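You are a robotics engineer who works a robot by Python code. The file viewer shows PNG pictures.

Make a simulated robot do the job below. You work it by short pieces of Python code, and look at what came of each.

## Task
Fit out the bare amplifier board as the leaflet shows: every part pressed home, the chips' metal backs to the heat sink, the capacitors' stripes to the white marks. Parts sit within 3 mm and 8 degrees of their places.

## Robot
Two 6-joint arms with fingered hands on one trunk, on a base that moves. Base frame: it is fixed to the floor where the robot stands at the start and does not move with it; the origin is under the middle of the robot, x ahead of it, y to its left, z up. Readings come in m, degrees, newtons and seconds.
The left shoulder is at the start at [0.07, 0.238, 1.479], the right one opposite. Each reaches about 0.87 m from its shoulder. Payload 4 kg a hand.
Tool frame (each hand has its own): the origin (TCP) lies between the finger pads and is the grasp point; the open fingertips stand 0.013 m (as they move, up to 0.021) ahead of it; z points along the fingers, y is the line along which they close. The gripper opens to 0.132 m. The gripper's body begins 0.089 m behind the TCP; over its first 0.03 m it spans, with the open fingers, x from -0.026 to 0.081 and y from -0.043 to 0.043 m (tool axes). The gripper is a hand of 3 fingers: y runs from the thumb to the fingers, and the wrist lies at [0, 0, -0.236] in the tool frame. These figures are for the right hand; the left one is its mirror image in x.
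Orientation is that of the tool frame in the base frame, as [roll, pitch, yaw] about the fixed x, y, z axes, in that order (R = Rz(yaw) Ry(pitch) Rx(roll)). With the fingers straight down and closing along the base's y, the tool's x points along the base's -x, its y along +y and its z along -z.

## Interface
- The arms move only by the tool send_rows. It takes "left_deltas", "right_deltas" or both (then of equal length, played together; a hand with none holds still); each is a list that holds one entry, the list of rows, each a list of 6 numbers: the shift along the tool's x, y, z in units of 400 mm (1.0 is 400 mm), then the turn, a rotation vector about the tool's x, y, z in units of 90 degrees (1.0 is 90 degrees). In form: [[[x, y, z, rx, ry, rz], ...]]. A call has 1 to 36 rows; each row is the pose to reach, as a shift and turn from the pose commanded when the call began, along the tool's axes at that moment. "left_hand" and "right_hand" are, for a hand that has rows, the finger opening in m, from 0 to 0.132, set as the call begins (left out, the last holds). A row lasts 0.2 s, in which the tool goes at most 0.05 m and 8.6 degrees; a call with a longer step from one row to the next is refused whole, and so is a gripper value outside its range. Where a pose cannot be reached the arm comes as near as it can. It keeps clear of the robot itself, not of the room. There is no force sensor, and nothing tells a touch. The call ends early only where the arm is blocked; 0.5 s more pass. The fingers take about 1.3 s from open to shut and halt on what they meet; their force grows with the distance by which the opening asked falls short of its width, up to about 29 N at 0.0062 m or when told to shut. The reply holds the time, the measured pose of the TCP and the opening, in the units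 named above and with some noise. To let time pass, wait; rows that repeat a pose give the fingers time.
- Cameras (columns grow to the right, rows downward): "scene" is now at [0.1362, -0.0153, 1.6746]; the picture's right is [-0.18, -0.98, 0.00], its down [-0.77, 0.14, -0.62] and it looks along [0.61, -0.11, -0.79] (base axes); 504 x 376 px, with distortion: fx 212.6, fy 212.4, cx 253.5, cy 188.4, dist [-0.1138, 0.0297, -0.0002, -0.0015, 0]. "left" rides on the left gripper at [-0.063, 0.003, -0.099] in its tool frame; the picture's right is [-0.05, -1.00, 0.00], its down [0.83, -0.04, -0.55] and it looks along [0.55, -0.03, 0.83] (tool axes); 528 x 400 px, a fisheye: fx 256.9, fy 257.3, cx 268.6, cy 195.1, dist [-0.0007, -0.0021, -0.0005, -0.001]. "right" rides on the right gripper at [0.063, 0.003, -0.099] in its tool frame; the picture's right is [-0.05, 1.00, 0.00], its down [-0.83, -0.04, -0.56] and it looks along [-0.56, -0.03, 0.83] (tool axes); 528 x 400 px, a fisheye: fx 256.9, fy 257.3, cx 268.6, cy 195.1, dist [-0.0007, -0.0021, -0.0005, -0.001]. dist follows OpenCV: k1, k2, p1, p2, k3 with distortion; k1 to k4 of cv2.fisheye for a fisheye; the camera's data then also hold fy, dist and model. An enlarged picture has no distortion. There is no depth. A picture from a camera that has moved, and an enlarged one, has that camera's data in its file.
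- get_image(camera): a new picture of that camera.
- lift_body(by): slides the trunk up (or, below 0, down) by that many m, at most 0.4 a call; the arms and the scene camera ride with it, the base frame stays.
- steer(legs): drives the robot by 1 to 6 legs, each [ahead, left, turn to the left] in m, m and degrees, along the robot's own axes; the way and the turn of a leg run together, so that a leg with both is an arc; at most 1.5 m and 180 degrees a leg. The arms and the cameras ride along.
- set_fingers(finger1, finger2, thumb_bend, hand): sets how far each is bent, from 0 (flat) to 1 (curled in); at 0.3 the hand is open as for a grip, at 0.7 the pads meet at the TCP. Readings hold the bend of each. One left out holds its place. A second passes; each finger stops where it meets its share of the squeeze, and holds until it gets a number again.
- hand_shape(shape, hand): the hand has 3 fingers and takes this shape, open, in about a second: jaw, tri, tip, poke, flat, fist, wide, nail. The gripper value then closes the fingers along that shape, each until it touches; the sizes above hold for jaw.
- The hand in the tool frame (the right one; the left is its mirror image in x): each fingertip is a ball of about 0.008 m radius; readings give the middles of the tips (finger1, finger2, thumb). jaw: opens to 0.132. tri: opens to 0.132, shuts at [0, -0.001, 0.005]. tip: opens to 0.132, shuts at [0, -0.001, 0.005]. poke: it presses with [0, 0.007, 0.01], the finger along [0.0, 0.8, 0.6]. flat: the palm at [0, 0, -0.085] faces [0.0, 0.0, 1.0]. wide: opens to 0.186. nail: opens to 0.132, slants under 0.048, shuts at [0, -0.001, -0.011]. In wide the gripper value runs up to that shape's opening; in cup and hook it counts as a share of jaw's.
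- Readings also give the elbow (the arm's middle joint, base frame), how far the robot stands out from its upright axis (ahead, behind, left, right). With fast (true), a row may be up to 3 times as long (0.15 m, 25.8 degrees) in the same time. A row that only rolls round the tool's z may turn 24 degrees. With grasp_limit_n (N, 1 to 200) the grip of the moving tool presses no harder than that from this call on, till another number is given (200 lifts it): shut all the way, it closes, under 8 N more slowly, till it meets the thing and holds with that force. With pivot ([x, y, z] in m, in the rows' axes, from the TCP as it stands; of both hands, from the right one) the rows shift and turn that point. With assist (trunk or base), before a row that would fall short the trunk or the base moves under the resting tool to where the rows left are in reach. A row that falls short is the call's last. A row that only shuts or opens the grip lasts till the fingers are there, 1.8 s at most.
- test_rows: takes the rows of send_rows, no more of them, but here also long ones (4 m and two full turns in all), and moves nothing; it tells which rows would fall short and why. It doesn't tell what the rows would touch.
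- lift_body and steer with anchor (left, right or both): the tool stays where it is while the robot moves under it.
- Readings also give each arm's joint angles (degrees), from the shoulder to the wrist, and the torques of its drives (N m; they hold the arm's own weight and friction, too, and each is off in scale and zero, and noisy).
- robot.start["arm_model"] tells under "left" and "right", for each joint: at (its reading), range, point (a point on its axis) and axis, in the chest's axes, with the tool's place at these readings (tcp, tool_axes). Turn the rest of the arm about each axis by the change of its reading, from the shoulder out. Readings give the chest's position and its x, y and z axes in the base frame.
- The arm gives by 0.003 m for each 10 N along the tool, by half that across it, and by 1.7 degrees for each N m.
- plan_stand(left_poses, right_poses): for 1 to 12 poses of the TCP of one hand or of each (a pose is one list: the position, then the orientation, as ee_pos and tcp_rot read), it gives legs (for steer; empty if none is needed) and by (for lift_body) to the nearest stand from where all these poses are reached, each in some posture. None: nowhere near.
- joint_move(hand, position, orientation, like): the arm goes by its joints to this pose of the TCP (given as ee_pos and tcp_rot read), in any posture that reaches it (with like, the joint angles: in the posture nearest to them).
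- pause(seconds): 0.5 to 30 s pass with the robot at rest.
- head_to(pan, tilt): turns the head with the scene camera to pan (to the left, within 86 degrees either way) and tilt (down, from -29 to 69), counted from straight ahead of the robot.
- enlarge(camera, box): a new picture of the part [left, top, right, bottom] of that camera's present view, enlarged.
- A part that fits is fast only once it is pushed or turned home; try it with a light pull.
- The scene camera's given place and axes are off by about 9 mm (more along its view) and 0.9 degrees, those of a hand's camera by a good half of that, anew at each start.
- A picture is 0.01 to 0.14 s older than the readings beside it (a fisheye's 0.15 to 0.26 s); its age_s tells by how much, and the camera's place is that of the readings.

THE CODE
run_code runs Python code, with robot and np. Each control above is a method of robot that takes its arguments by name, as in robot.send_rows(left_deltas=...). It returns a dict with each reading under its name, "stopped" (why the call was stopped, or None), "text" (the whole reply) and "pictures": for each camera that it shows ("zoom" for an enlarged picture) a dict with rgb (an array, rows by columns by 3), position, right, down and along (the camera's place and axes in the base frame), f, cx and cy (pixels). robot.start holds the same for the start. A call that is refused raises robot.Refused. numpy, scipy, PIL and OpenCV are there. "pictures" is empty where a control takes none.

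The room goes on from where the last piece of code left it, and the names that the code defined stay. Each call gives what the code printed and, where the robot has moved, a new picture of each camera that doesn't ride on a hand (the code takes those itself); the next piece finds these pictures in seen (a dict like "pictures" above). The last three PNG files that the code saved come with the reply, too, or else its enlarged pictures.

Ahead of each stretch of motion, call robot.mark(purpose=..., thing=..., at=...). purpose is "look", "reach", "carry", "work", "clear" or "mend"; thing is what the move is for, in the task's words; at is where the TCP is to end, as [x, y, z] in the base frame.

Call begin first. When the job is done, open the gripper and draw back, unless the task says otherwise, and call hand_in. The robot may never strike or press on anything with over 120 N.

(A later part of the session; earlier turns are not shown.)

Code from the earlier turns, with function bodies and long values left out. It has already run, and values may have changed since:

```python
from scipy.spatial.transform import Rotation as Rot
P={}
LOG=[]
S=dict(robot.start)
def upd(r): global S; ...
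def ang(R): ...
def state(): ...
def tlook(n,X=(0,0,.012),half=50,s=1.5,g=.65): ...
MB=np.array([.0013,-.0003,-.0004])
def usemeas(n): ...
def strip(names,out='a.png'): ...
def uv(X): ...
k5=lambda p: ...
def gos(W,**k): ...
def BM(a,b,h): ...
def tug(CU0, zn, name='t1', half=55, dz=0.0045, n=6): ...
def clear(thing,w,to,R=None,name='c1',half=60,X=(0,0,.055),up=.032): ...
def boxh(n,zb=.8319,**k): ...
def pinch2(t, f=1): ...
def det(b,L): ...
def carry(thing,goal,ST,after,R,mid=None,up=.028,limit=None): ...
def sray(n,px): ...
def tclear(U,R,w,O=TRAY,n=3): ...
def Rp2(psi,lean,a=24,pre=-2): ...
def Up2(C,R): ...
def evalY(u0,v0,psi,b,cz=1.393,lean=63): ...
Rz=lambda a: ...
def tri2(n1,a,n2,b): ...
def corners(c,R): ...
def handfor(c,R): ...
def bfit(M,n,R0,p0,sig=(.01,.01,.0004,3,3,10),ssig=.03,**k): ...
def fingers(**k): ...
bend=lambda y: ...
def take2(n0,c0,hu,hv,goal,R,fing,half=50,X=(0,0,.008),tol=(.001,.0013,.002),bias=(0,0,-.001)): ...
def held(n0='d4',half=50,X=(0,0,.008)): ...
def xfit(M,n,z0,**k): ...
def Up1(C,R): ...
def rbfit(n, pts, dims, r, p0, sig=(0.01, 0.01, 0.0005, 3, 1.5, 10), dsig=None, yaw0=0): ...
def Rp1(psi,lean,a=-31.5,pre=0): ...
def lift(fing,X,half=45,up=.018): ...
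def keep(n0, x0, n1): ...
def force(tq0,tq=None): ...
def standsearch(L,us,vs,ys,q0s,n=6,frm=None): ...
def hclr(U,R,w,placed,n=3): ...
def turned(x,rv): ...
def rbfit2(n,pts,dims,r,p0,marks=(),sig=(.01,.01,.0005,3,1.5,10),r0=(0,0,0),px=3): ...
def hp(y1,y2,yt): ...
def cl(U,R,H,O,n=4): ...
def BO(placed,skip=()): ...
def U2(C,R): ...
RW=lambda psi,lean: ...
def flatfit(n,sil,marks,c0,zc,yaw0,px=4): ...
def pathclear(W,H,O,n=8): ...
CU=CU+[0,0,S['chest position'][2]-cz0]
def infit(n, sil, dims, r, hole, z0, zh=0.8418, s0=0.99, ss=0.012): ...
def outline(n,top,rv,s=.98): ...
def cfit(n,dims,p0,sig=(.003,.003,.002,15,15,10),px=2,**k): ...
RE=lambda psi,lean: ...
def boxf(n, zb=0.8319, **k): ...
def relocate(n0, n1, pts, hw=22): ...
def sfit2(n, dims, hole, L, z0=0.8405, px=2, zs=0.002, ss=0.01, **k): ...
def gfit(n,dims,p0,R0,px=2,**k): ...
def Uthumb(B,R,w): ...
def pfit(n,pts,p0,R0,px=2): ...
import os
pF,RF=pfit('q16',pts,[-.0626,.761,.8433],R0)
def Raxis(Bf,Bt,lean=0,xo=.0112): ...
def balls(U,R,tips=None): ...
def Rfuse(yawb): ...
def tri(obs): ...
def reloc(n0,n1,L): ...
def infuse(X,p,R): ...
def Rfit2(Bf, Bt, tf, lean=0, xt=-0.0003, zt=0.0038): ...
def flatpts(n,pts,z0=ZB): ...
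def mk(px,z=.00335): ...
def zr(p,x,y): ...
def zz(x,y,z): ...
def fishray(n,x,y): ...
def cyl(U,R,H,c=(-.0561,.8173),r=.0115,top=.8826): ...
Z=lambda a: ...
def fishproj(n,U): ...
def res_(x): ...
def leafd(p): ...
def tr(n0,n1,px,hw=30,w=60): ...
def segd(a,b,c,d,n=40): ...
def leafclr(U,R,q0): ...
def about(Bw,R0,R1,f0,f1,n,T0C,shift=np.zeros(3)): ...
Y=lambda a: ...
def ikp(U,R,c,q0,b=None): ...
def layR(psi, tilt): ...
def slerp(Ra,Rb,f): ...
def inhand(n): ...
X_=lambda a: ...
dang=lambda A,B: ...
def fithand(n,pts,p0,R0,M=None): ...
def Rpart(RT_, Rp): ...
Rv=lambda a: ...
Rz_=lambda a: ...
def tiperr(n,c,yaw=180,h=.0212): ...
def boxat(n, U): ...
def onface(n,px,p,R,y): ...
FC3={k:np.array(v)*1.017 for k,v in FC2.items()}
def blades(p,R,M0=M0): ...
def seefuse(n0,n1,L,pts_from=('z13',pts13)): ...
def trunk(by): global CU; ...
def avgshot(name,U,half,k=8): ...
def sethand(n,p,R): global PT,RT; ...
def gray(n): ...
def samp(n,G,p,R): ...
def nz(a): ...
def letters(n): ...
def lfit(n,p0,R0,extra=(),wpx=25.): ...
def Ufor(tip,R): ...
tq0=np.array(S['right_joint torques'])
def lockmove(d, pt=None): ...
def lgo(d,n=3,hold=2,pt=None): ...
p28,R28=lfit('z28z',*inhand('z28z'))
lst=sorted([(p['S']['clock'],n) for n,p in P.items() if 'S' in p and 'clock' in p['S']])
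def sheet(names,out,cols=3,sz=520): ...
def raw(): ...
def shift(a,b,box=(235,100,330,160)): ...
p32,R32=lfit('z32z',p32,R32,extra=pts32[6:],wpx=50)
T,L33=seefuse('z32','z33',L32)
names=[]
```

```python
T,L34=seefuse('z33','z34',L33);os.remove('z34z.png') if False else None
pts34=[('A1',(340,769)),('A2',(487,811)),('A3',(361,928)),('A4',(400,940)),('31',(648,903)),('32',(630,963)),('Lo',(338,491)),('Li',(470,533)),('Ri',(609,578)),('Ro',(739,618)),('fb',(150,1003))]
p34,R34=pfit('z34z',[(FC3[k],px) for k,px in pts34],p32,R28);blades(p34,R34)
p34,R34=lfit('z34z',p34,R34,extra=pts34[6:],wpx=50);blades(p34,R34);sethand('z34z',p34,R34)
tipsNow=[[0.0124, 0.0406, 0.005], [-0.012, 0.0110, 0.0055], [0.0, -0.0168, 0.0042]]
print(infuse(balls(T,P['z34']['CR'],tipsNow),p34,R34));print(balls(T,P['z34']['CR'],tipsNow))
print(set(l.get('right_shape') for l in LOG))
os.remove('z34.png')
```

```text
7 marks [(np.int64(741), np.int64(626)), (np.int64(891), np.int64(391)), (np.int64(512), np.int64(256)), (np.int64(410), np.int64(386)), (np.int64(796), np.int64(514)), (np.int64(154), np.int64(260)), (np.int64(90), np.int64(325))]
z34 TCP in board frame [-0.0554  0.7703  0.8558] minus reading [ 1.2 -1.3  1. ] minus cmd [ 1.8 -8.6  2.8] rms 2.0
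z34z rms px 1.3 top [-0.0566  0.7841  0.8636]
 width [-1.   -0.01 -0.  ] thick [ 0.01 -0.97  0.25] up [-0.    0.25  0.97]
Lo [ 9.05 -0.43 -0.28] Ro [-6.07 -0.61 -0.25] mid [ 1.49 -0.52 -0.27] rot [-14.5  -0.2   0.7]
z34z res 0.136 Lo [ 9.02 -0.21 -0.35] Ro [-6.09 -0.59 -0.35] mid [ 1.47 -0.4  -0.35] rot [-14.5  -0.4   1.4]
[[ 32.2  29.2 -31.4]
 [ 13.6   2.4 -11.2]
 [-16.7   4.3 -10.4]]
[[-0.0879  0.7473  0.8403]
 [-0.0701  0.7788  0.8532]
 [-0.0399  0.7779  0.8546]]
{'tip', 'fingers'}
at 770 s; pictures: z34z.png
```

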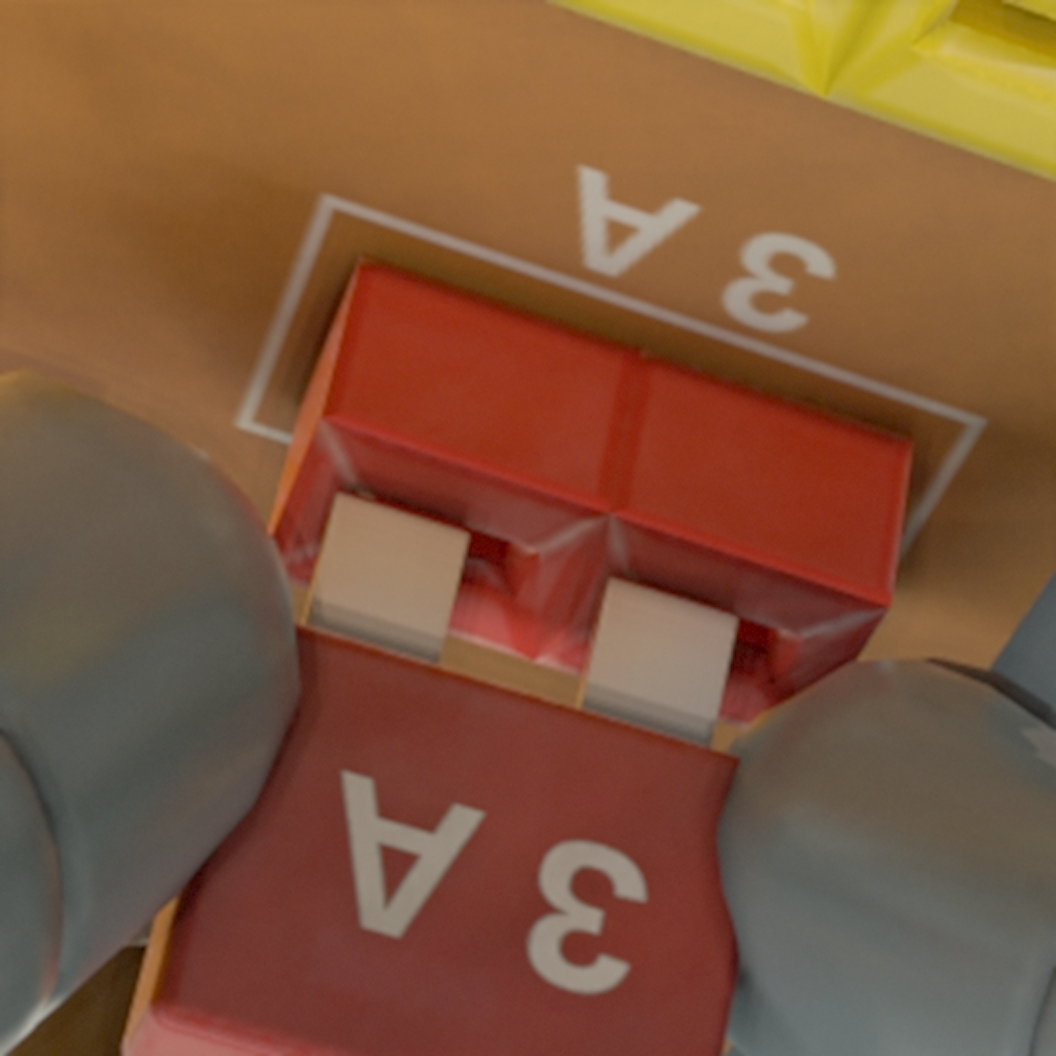

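```python
gos([CU+[-.0008,.0001,-.0001],CU+[-.0015,.0001,-.0006]],n=4,hold=1,blend=.0001)
T,L35=seefuse('z34','z35',L34);blades(*inhand('z35z'))
p35,R35=lfit('z35z',p34+[-.0014,0,0],R34);blades(p35,R35);print(S['right_fingertips'],force(tq0))
```

```text
cmd [-0.0587  0.779   0.8524] meas-cmd mm [ 1.3 -6.7  2.1] ang [-66.32  20.59  12.91] w 0.043 q [13.0, -6.2, 0.0, 69.1, -20.1, -63.6, -76.2] t 771.4
7 marks [(np.int64(734), np.int64(630)), (np.int64(885), np.int64(393)), (np.int64(500), np.int64(257)), (np.int64(400), np.int64(388)), (np.int64(790), np.int64(517)), (np.int64(141), np.int64(260)), (np.int64(76), np.int64(326))]
z35 TCP in board frame [-0.056   0.771   0.8547] minus reading [ 0.1 -1.   0.6] minus cmd [ 2.7 -8.   2.3] rms 2.0
Lo [ 8.42  0.48 -1.42] Ro [-6.69  0.11 -1.44] mid [ 0.86  0.29 -1.43] rot [-14.5  -0.4   1.4]
z35z res 0.153 Lo [ 8.29  1.54 -0.38] Ro [-6.82  1.18 -0.43] mid [ 0.74  1.36 -0.4 ] rot [-9.5 -0.5  1.3]
[[0.0124, 0.0406, 0.005], [-0.012, 0.0117, 0.0069], [0.0004, -0.0159, 0.0041]] [-1.  -1.5 -0.4]
at 771 s; pictures: scene, z35.png, z35z.png
```

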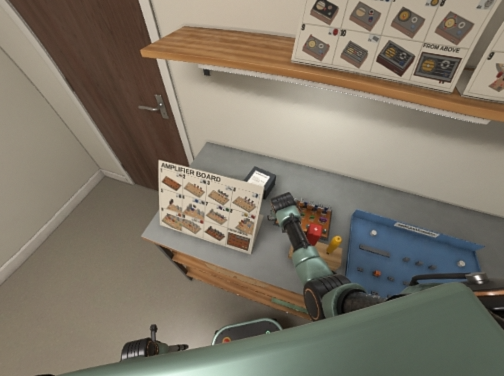

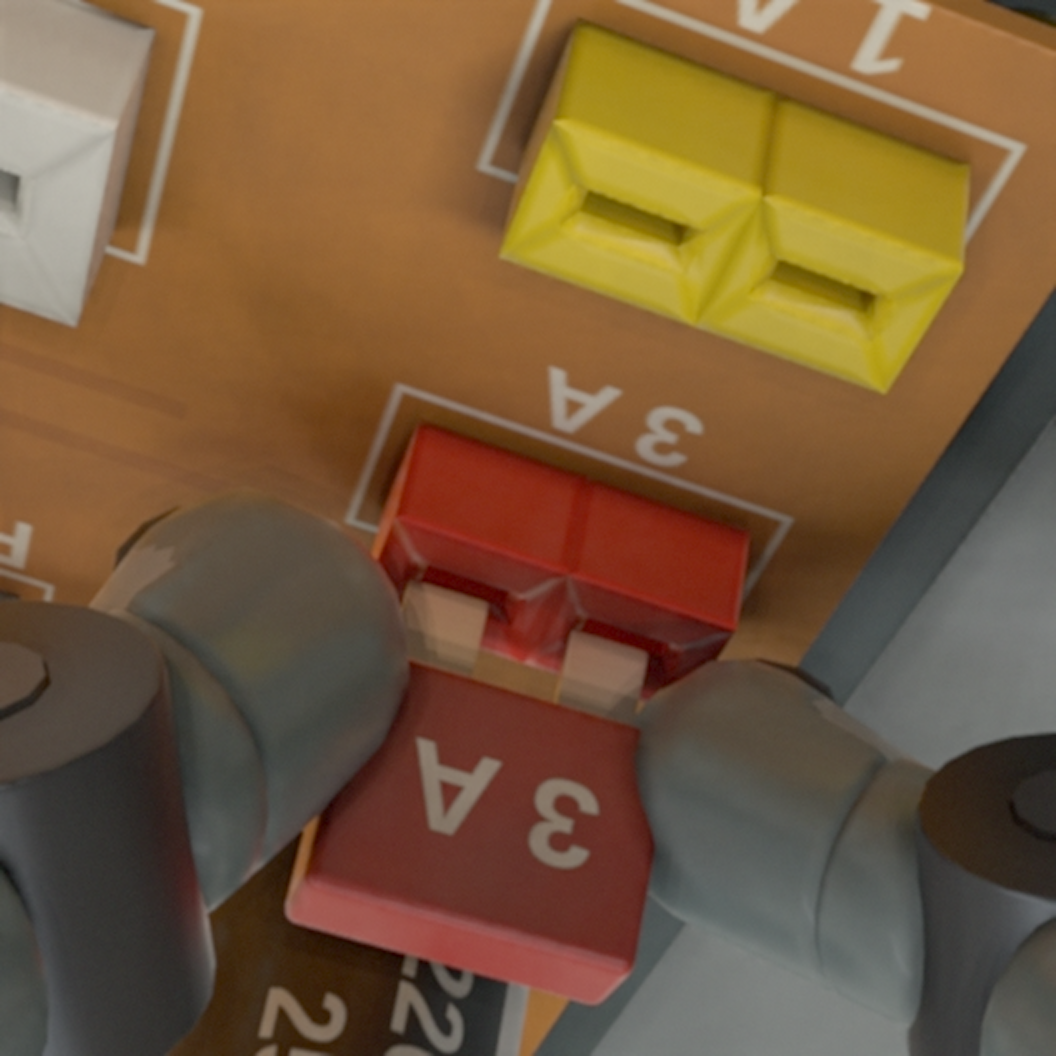

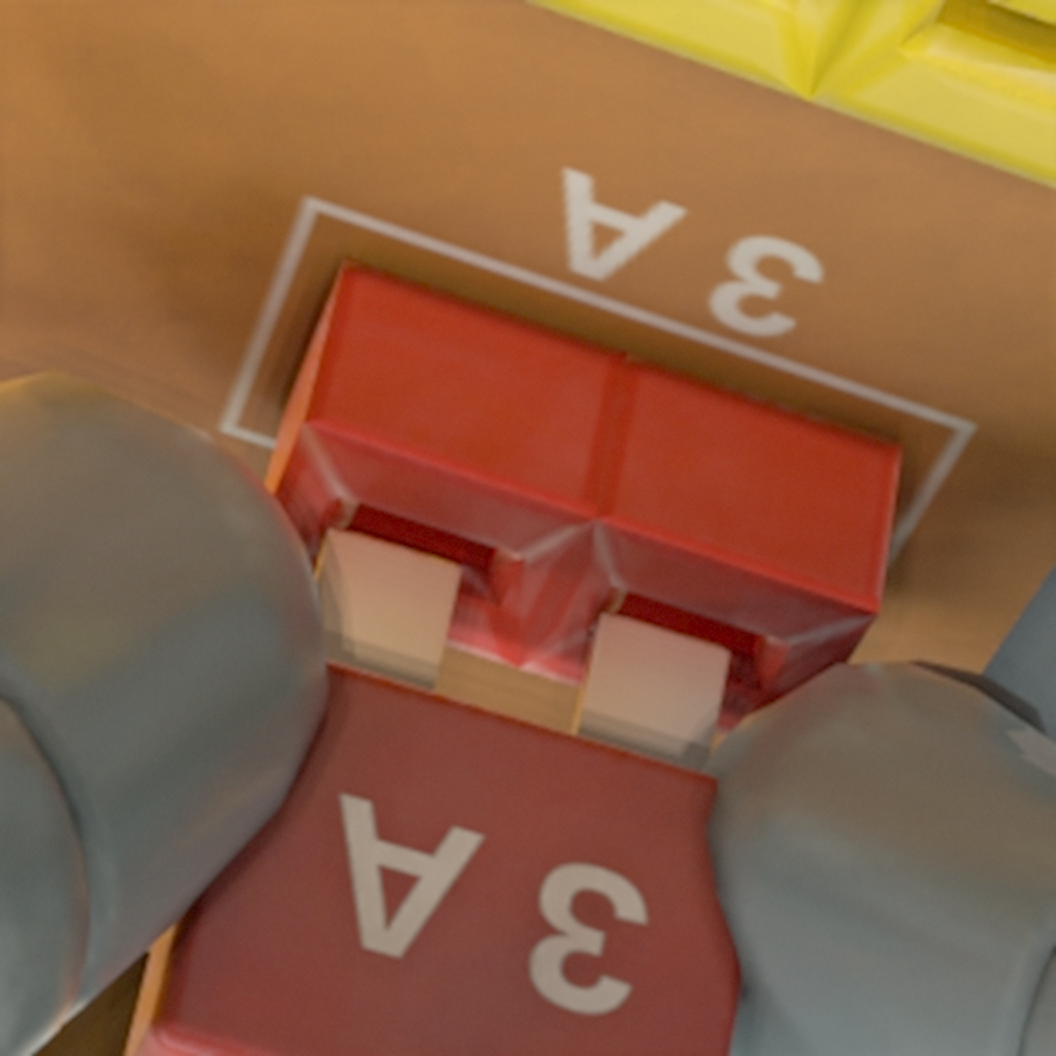

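```python
sethand('z35z',p35,R35)
gos([CU+[-.0004,-.0012,0]],n=3,hold=1)
T,L36=seefuse('z35','z36',L35);blades(*inhand('z36z'))
p36,R36=lfit('z36z',*inhand('z36z'));blades(p36,R36);print(S['right_fingertips'],force(tq0))
```

```text
cmd [-0.0591  0.7778  0.8524] meas-cmd mm [ 0.8 -6.4  2.1] ang [-66.3   20.53  12.94] w 0.0432 q [12.8, -6.3, 0.0, 69.5, -20.2, -63.7, -76.2] t 772.3
7 marks [(np.int64(725), np.int64(632)), (np.int64(874), np.int64(395)), (np.int64(490), np.int64(260)), (np.int64(391), np.int64(390)), (np.int64(781), np.int64(519)), (np.int64(132), np.int64(262)), (np.int64(67), np.int64(329))]
z36 TCP in board frame [-0.0564  0.7706  0.8547] minus reading [ 0.5 -0.5  0.6] minus cmd [ 2.6 -7.2  2.3] rms 2.1
Lo [ 7.85  1.17 -0.43] Ro [-7.26  0.8  -0.46] mid [ 0.29  0.98 -0.44] rot [-9.5 -0.5  1.4]
z36z res 0.15 Lo [ 8.1   1.46 -0.5 ] Ro [-7.01  1.1  -0.61] mid [ 0.55  1.28 -0.55] rot [-8.  -0.7  1.3]
[[0.0124, 0.0406, 0.005], [-0.0118, 0.0109, 0.0061], [-0.0001, -0.016, 0.0049]] [-1.  -1.9  0.4]
at 772 s; pictures: scene, z36.png, z36z.png
```

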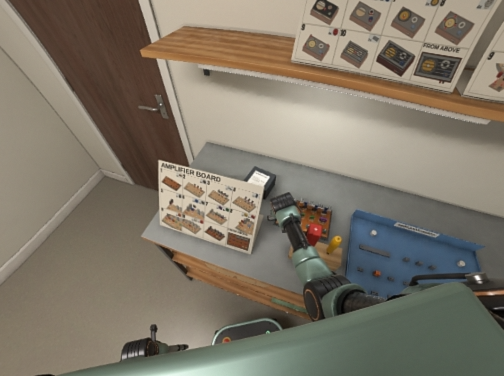

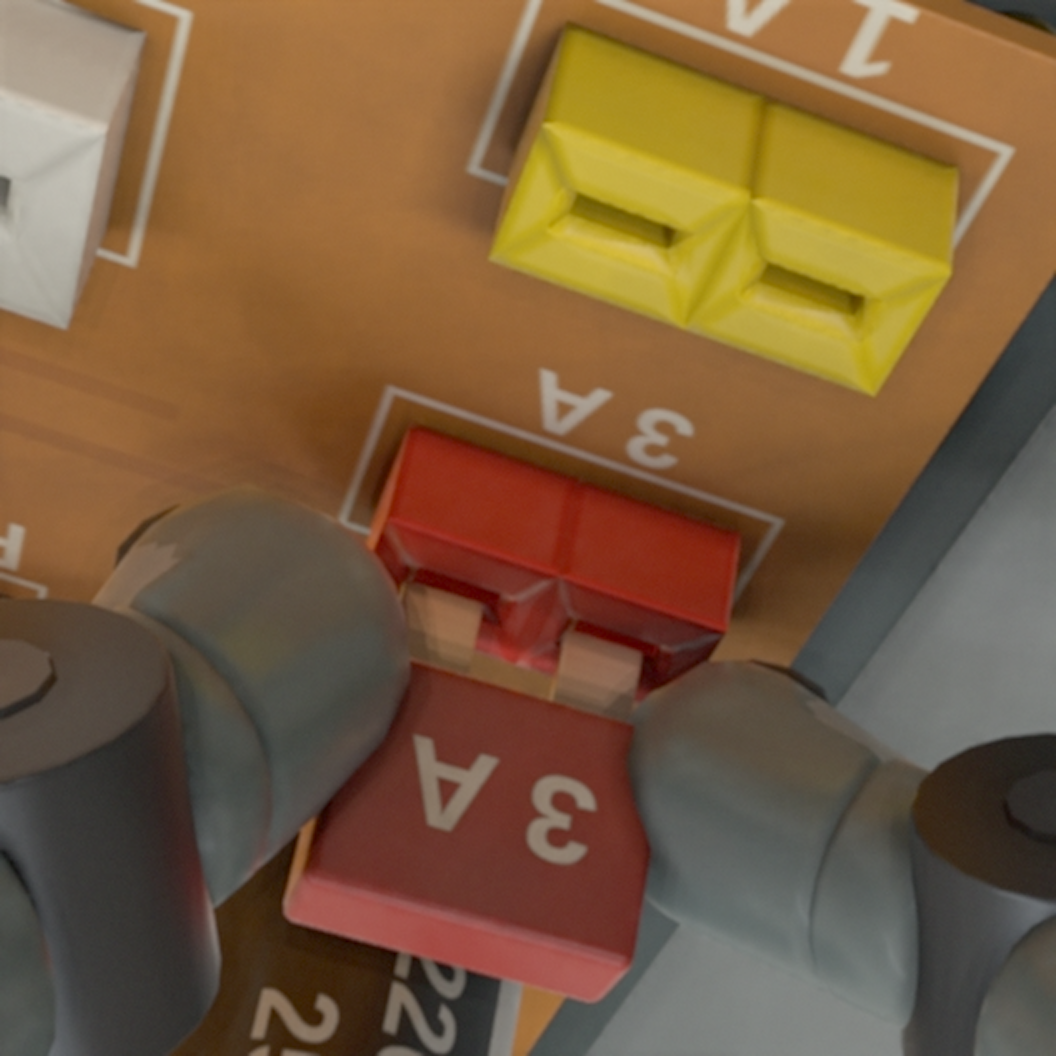

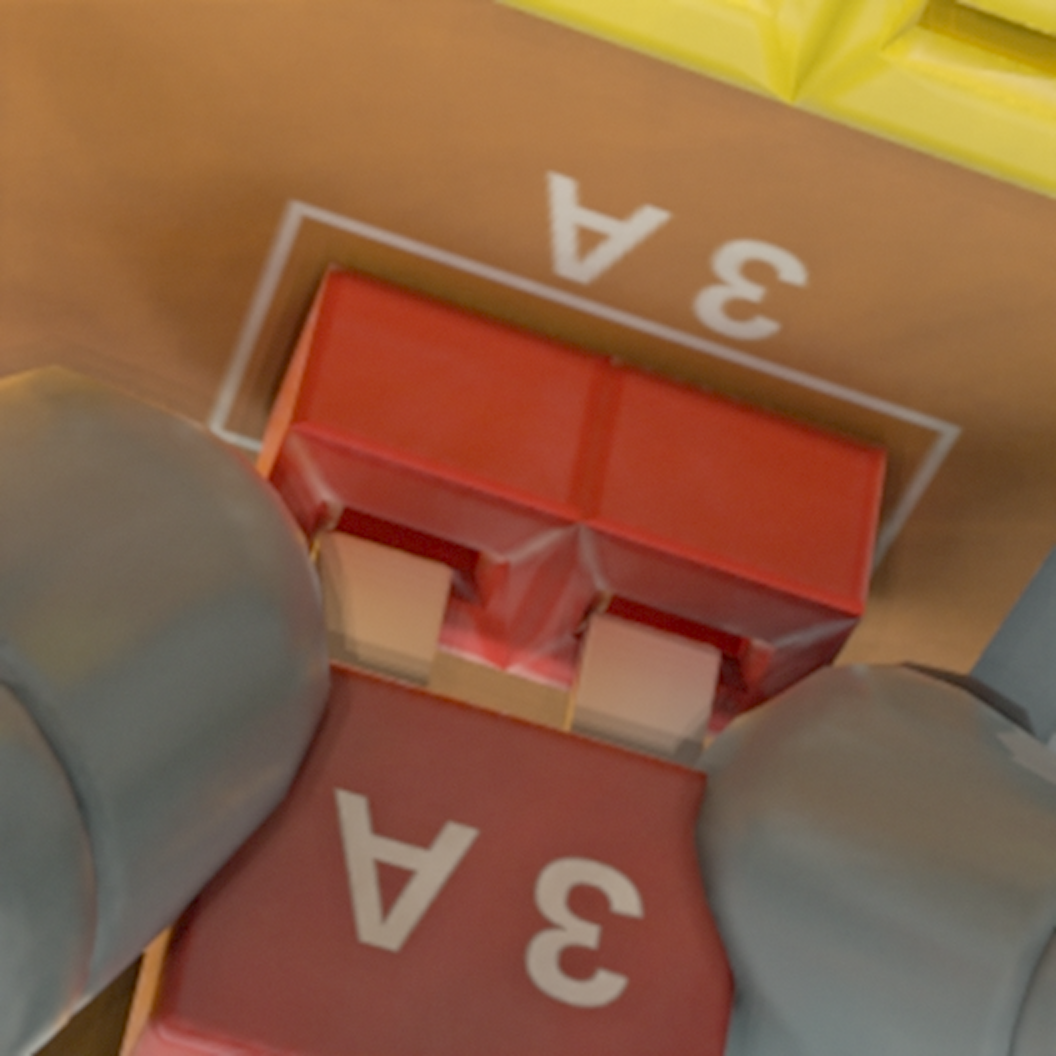

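```python
sethand('z36z',p36,R36)
gos([CU+[-.0001,-.0004,-.0001]],n=2,hold=1)
T,L37=seefuse('z36','z37',L36);blades(*inhand('z37z'))
p37,R37=lfit('z37z',*inhand('z37z'));blades(p37,R37);print(S['right_fingertips'],force(tq0))
```

```text
cmd [-0.0592  0.7774  0.8523] meas-cmd mm [ 0.8 -5.3  2.5] ang [-66.35  20.59  12.84] w 0.0432 q [13.0, -6.3, 0.0, 69.2, -20.2, -63.7, -76.2] t 773.0
7 marks [(np.int64(722), np.int64(633)), (np.int64(870), np.int64(397)), (np.int64(487), np.int64(262)), (np.int64(389), np.int64(392)), (np.int64(778), np.int64(520)), (np.int64(130), np.int64(264)), (np.int64(65), np.int64(331))]
z37 TCP in board frame [-0.0565  0.7703  0.8548] minus reading [ 0.5 -1.5  0.4] minus cmd [ 2.6 -7.1  2.5] rms 2.1
Lo [ 8.03  1.15 -0.38] Ro [-7.09  0.81 -0.52] mid [ 0.47  0.98 -0.45] rot [-8.  -0.8  1.3]
z37z res 0.119 Lo [ 8.02  1.46 -0.46] Ro [-7.09  1.08 -0.56] mid [ 0.46  1.27 -0.51] rot [-6.4 -0.7  1.4]
[[0.0124, 0.0406, 0.005], [-0.0118, 0.0109, 0.0061], [-0.0001, -0.016, 0.0049]] [-1.8 -1.1 -0.3]
at 773 s; pictures: scene, z37.png, z37z.png
```

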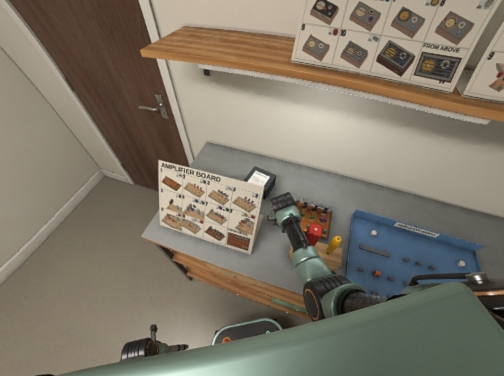

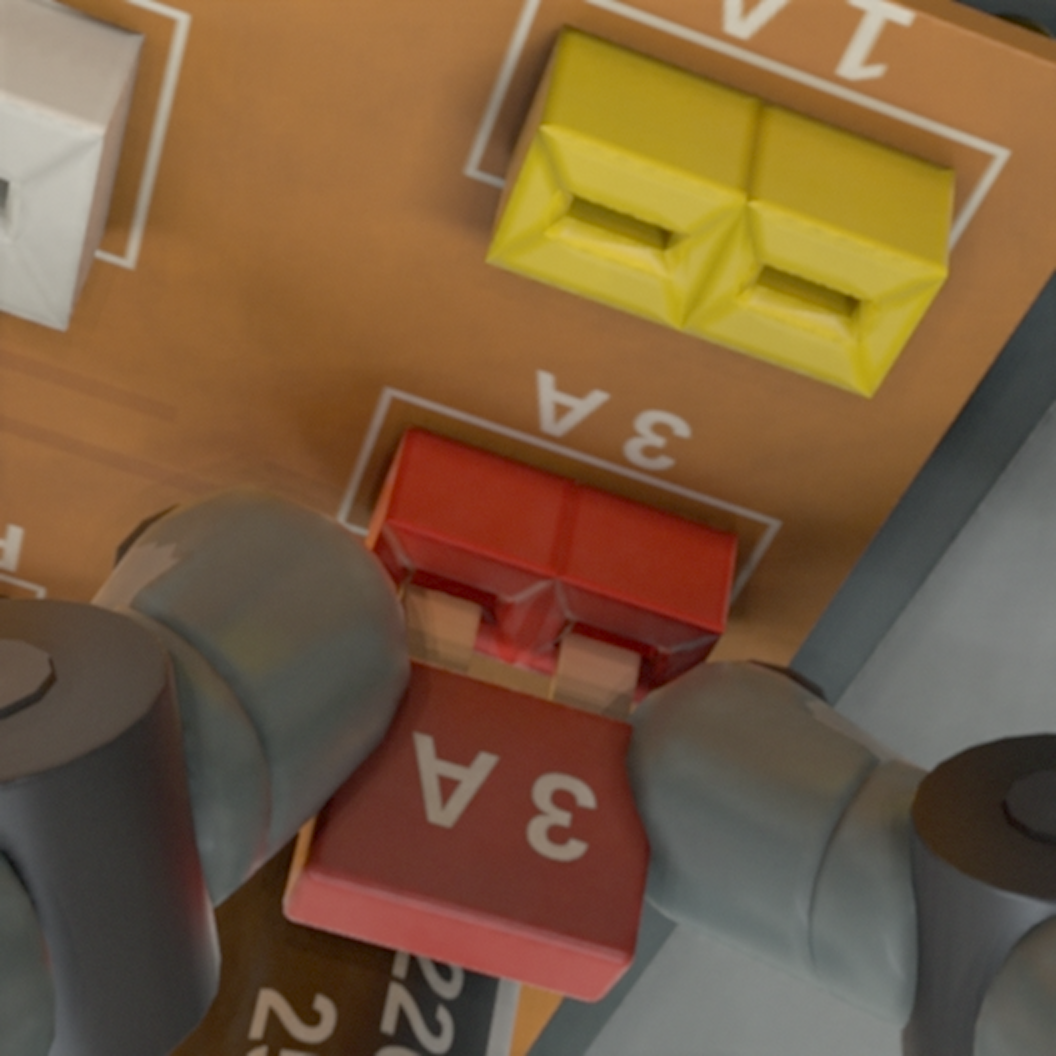

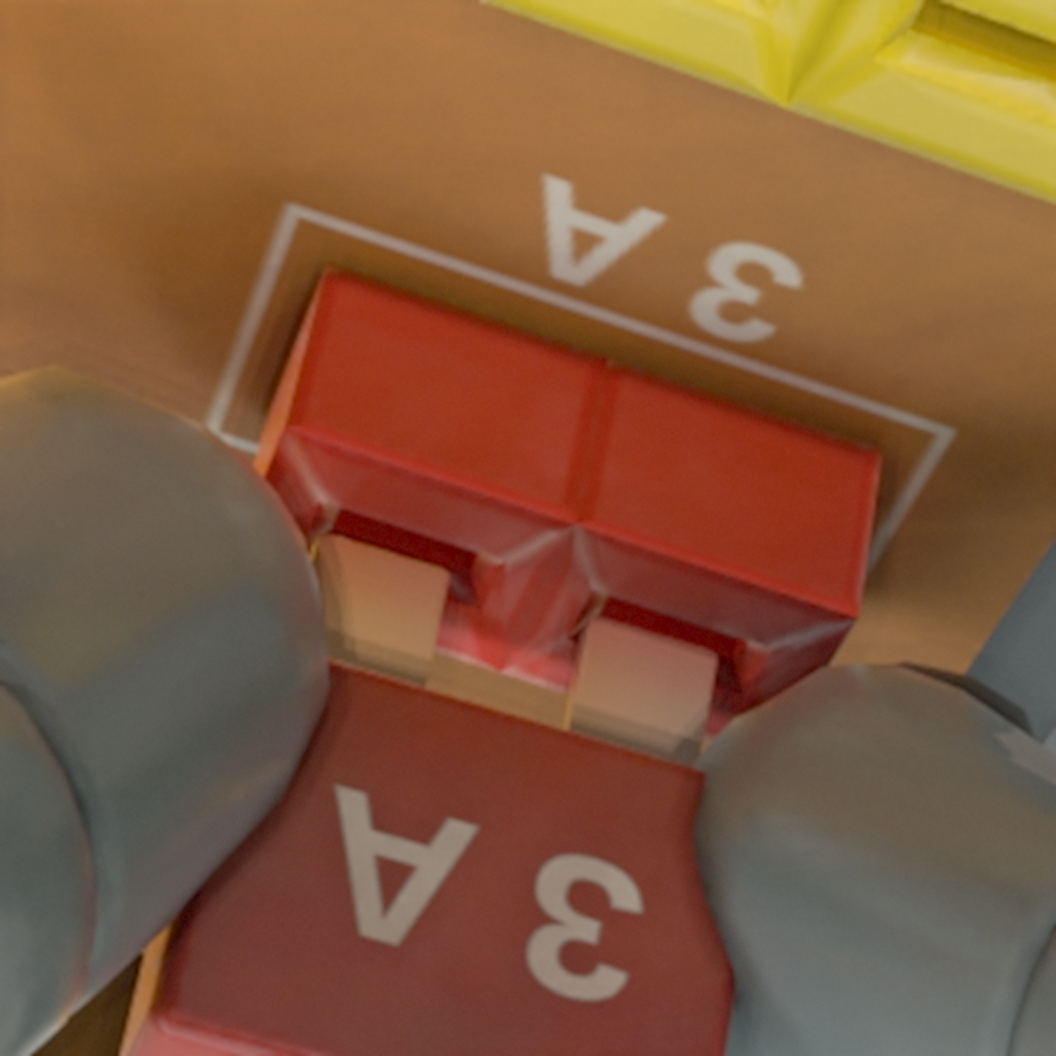

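```python
sethand('z37z',p37,R37)
gos([CU+[-.0007,.0002,-.0005]],n=2,hold=1)
T,L38=seefuse('z37','z38',L37);blades(*inhand('z38z'))
p38,R38=lfit('z38z',*inhand('z38z'));blades(p38,R38);print(S['right_fingertips'],force(tq0))
```

```text
cmd [-0.0599  0.7776  0.8518] meas-cmd mm [-0.4 -6.   2.7] ang [-66.35  20.52  12.83] w 0.0433 q [13.1, -6.5, 0.0, 68.9, -20.4, -63.6, -76.0] t 774.0
6 marks [(np.int64(691), np.int64(632)), (np.int64(834), np.int64(395)), (np.int64(449), np.int64(260)), (np.int64(356), np.int64(390)), (np.int64(748), np.int64(519)), (np.int64(95), np.int64(262))]
z38 TCP in board frame [-0.0584  0.77    0.8544] minus reading [ 0.5 -1.3  0.2] minus cmd [ 1.5 -7.6  2.6] rms 2.2
Lo [ 6.17  1.16 -0.89] Ro [-8.94  0.78 -0.98] mid [-1.38  0.97 -0.93] rot [-6.4 -0.6  1.4]
z38z res 0.131 Lo [ 6.62  1.17 -0.43] Ro [-8.49  0.86 -0.76] mid [-0.94  1.01 -0.6 ] rot [-5.2 -1.5  1.1]
[[0.0124, 0.0406, 0.005], [-0.0117, 0.0116, 0.0047], [-0.0001, -0.016, 0.0049]] [-1.8 -2.4  0.8]
at 774 s; pictures: scene, z38.png, z38z.png
```

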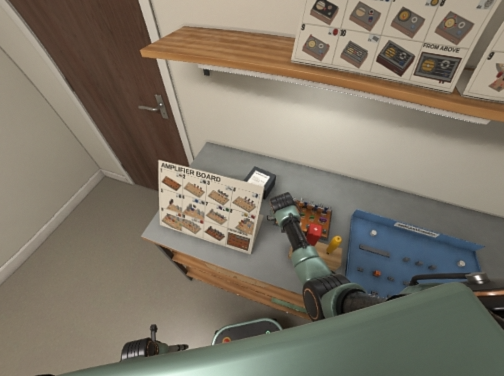

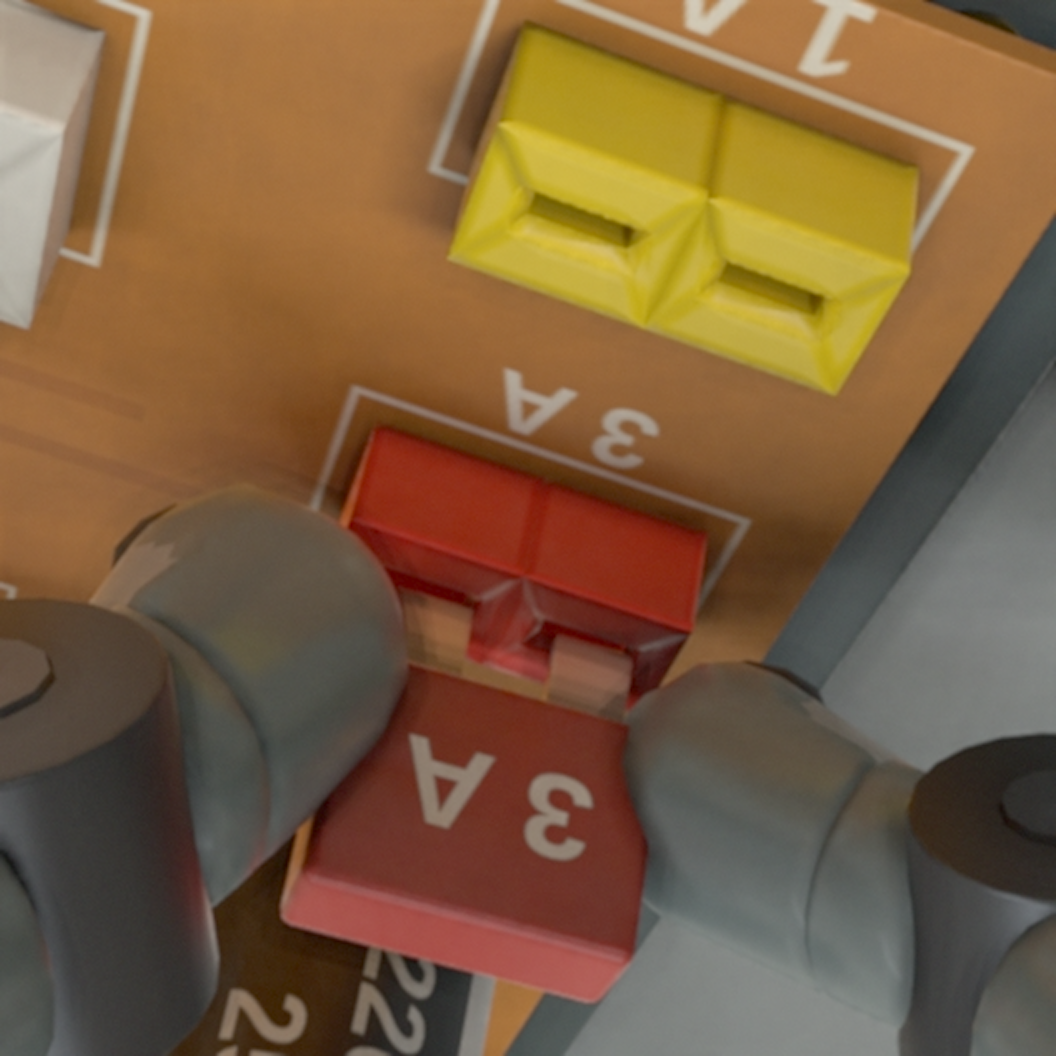

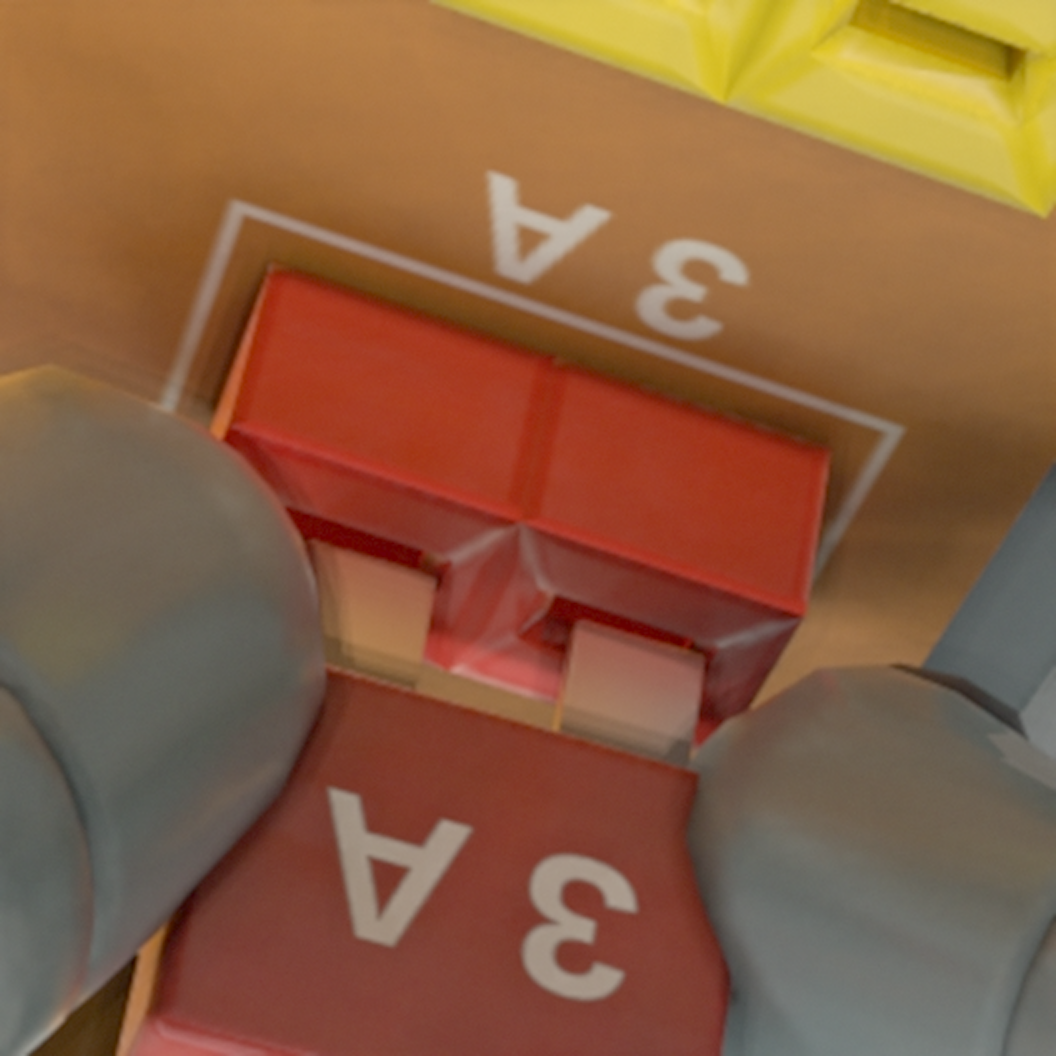

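```python
sethand('z38z',p38,R38)
LB=[l for l in L38]
def one(d,n0,n1):
    global T,LB,pF,RF
    gos([CU+np.array(d)/1000],n=1,hold=0)
    Tp=T.copy();T,LB=seefuse(n0,n1,LB);print('moved',((T-Tp)*1000).round(2));blades(*inhand(n1+'z'))
    pF,RF=lfit(n1+'z',*inhand(n1+'z'));e=blades(pF,RF);sethand(n1+'z',pF,RF);print(S['right_fingertips'],infuse(balls(T,P[n1]['CR'])[1:],pF,RF).tolist());return e
e=one([.45,0,.1],'z38','z39')
```

```text
cmd [-0.0594  0.7776  0.8519] meas-cmd mm [-0.9 -6.   2.6] ang [-66.35  20.52  12.83] w 0.0433 q [13.1, -6.5, 0.0, 68.9, -20.5, -63.6, -76.0] t 774.2
6 marks [(np.int64(690), np.int64(631)), (np.int64(832), np.int64(395)), (np.int64(447), np.int64(261)), (np.int64(355), np.int64(390)), (np.int64(746), np.int64(519)), (np.int64(95), np.int64(263))]
z39 TCP in board frame [-0.0584  0.7698  0.8546] minus reading [ 0.6 -1.6  0.5] minus cmd [ 1.  -7.9  2.7] rms 2.1
moved [-0.03 -0.26  0.22]
Lo [ 6.59  0.91 -0.21] Ro [-8.52  0.59 -0.55] mid [-0.97  0.75 -0.38] rot [-5.1 -1.5  1.1]
z39z res 0.114 Lo [ 6.61  1.08 -0.36] Ro [-8.5   0.8  -0.69] mid [-0.94  0.94 -0.52] rot [-4.3 -1.5  1. ]
[[0.0124, 0.0406, 0.005], [-0.0117, 0.0116, 0.0047], [-0.0001, -0.016, 0.0049]] [[14.5, 3.3, -11.3], [-15.5, 3.8, -12.0]]
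at 774 s; pictures: scene, z39.png, z39z.png
```

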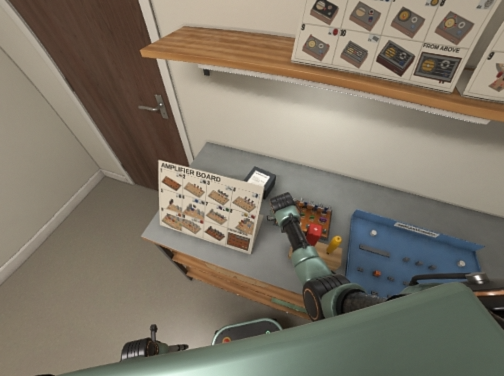

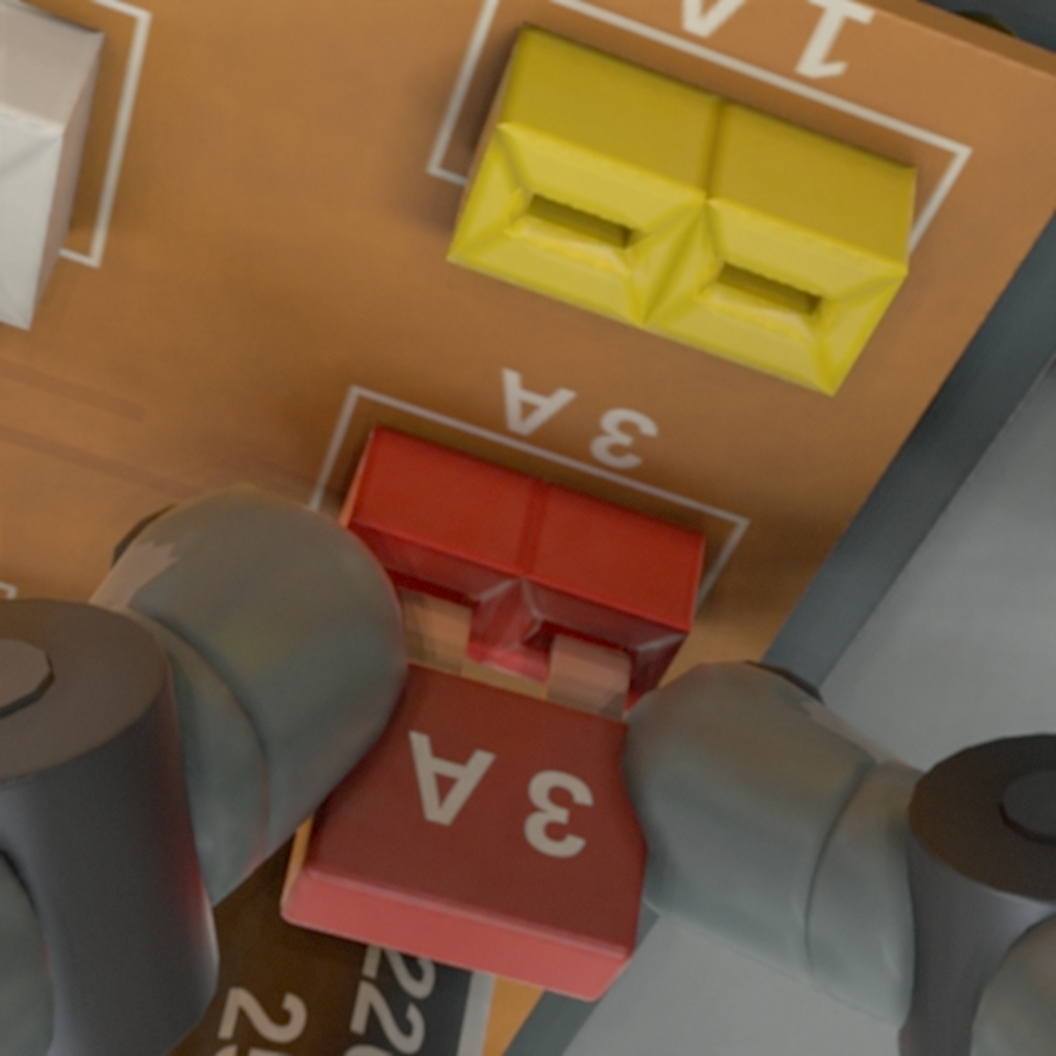

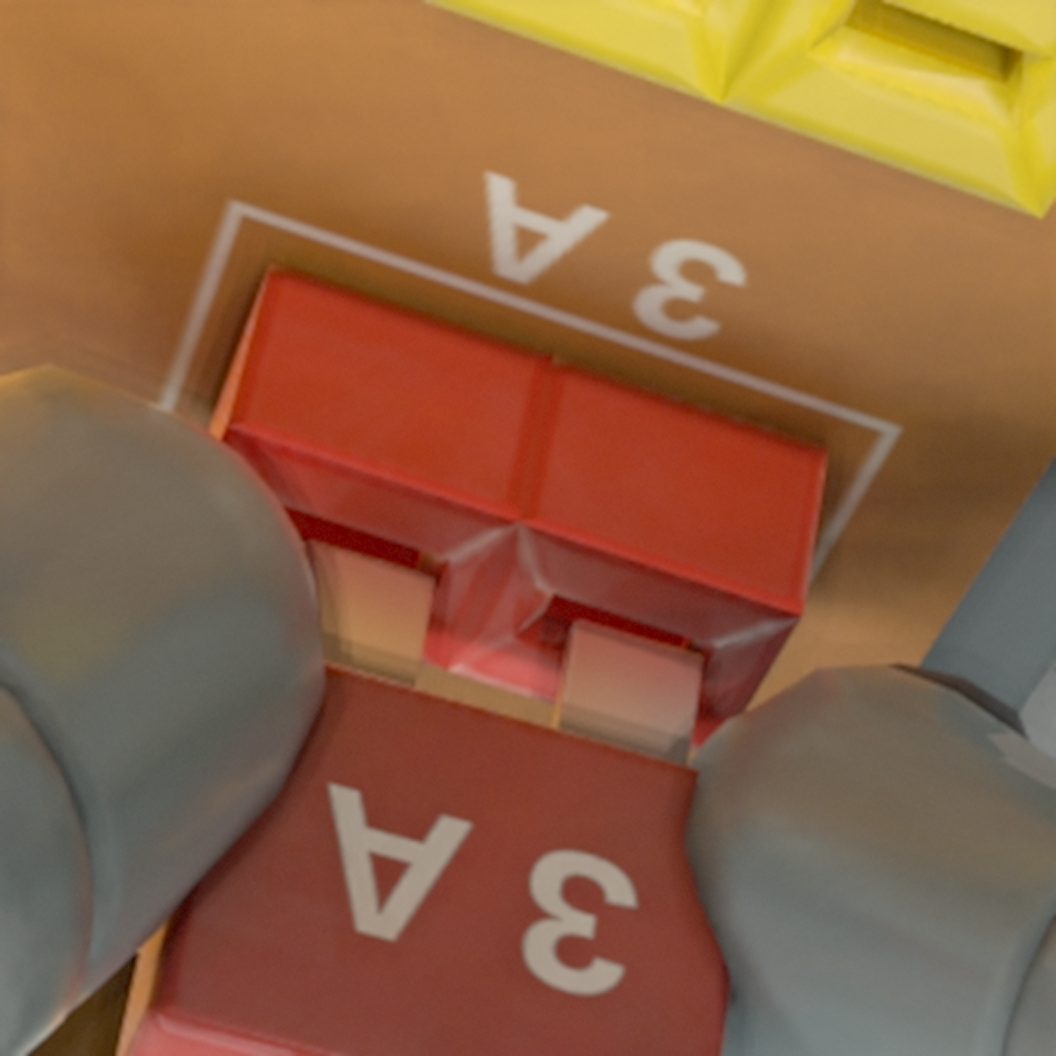

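```python
def wait(sec,n0,n1):
    global T,LB,pF,RF
    upd(robot.pause(seconds=sec));state()
    Tp=T.copy();T,LB=seefuse(n0,n1,LB);print('moved',((T-Tp)*1000).round(2));blades(*inhand(n1+'z'))
    pF,RF=lfit(n1+'z',*inhand(n1+'z'));e=blades(pF,RF);sethand(n1+'z',pF,RF);print(S['right_fingertips'],S['right_joint torques']);return e
e=wait(1.0,'z39','z40');os.remove('z40.png') if False else None
```

```text
cmd [-0.0594  0.7776  0.8519] meas-cmd mm [-0.9 -6.   2.6] ang [-66.34  20.47  12.86] w 0.0433 q [13.1, -6.5, 0.0, 68.9, -20.4, -63.6, -76.0] t 775.2
6 marks [(np.int64(688), np.int64(631)), (np.int64(830), np.int64(395)), (np.int64(445), np.int64(261)), (np.int64(353), np.int64(390)), (np.int64(744), np.int64(519)), (np.int64(93), np.int64(263))]
z40 TCP in board frame [-0.0585  0.7697  0.8546] minus reading [ 0.6 -1.6  0.5] minus cmd [ 0.9 -7.9  2.7] rms 2.1
moved [-0.09 -0.04 -0.  ]
Lo [ 6.51  1.04 -0.37] Ro [-8.6   0.75 -0.69] mid [-1.05  0.89 -0.53] rot [-4.3 -1.5  1.1]
z40z res 0.105 Lo [ 6.54  1.07 -0.32] Ro [-8.57  0.77 -0.65] mid [-1.02  0.92 -0.49] rot [-4.  -1.5  1.1]
[[0.0124, 0.0406, 0.005], [-0.0117, 0.0116, 0.0047], [-0.0001, -0.016, 0.0049]] [7.99, -2.67, 0.29, 5.67, 0.19, 0.5, 0.03]
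at 775 s; pictures: scene, z40.png, z40z.png
```

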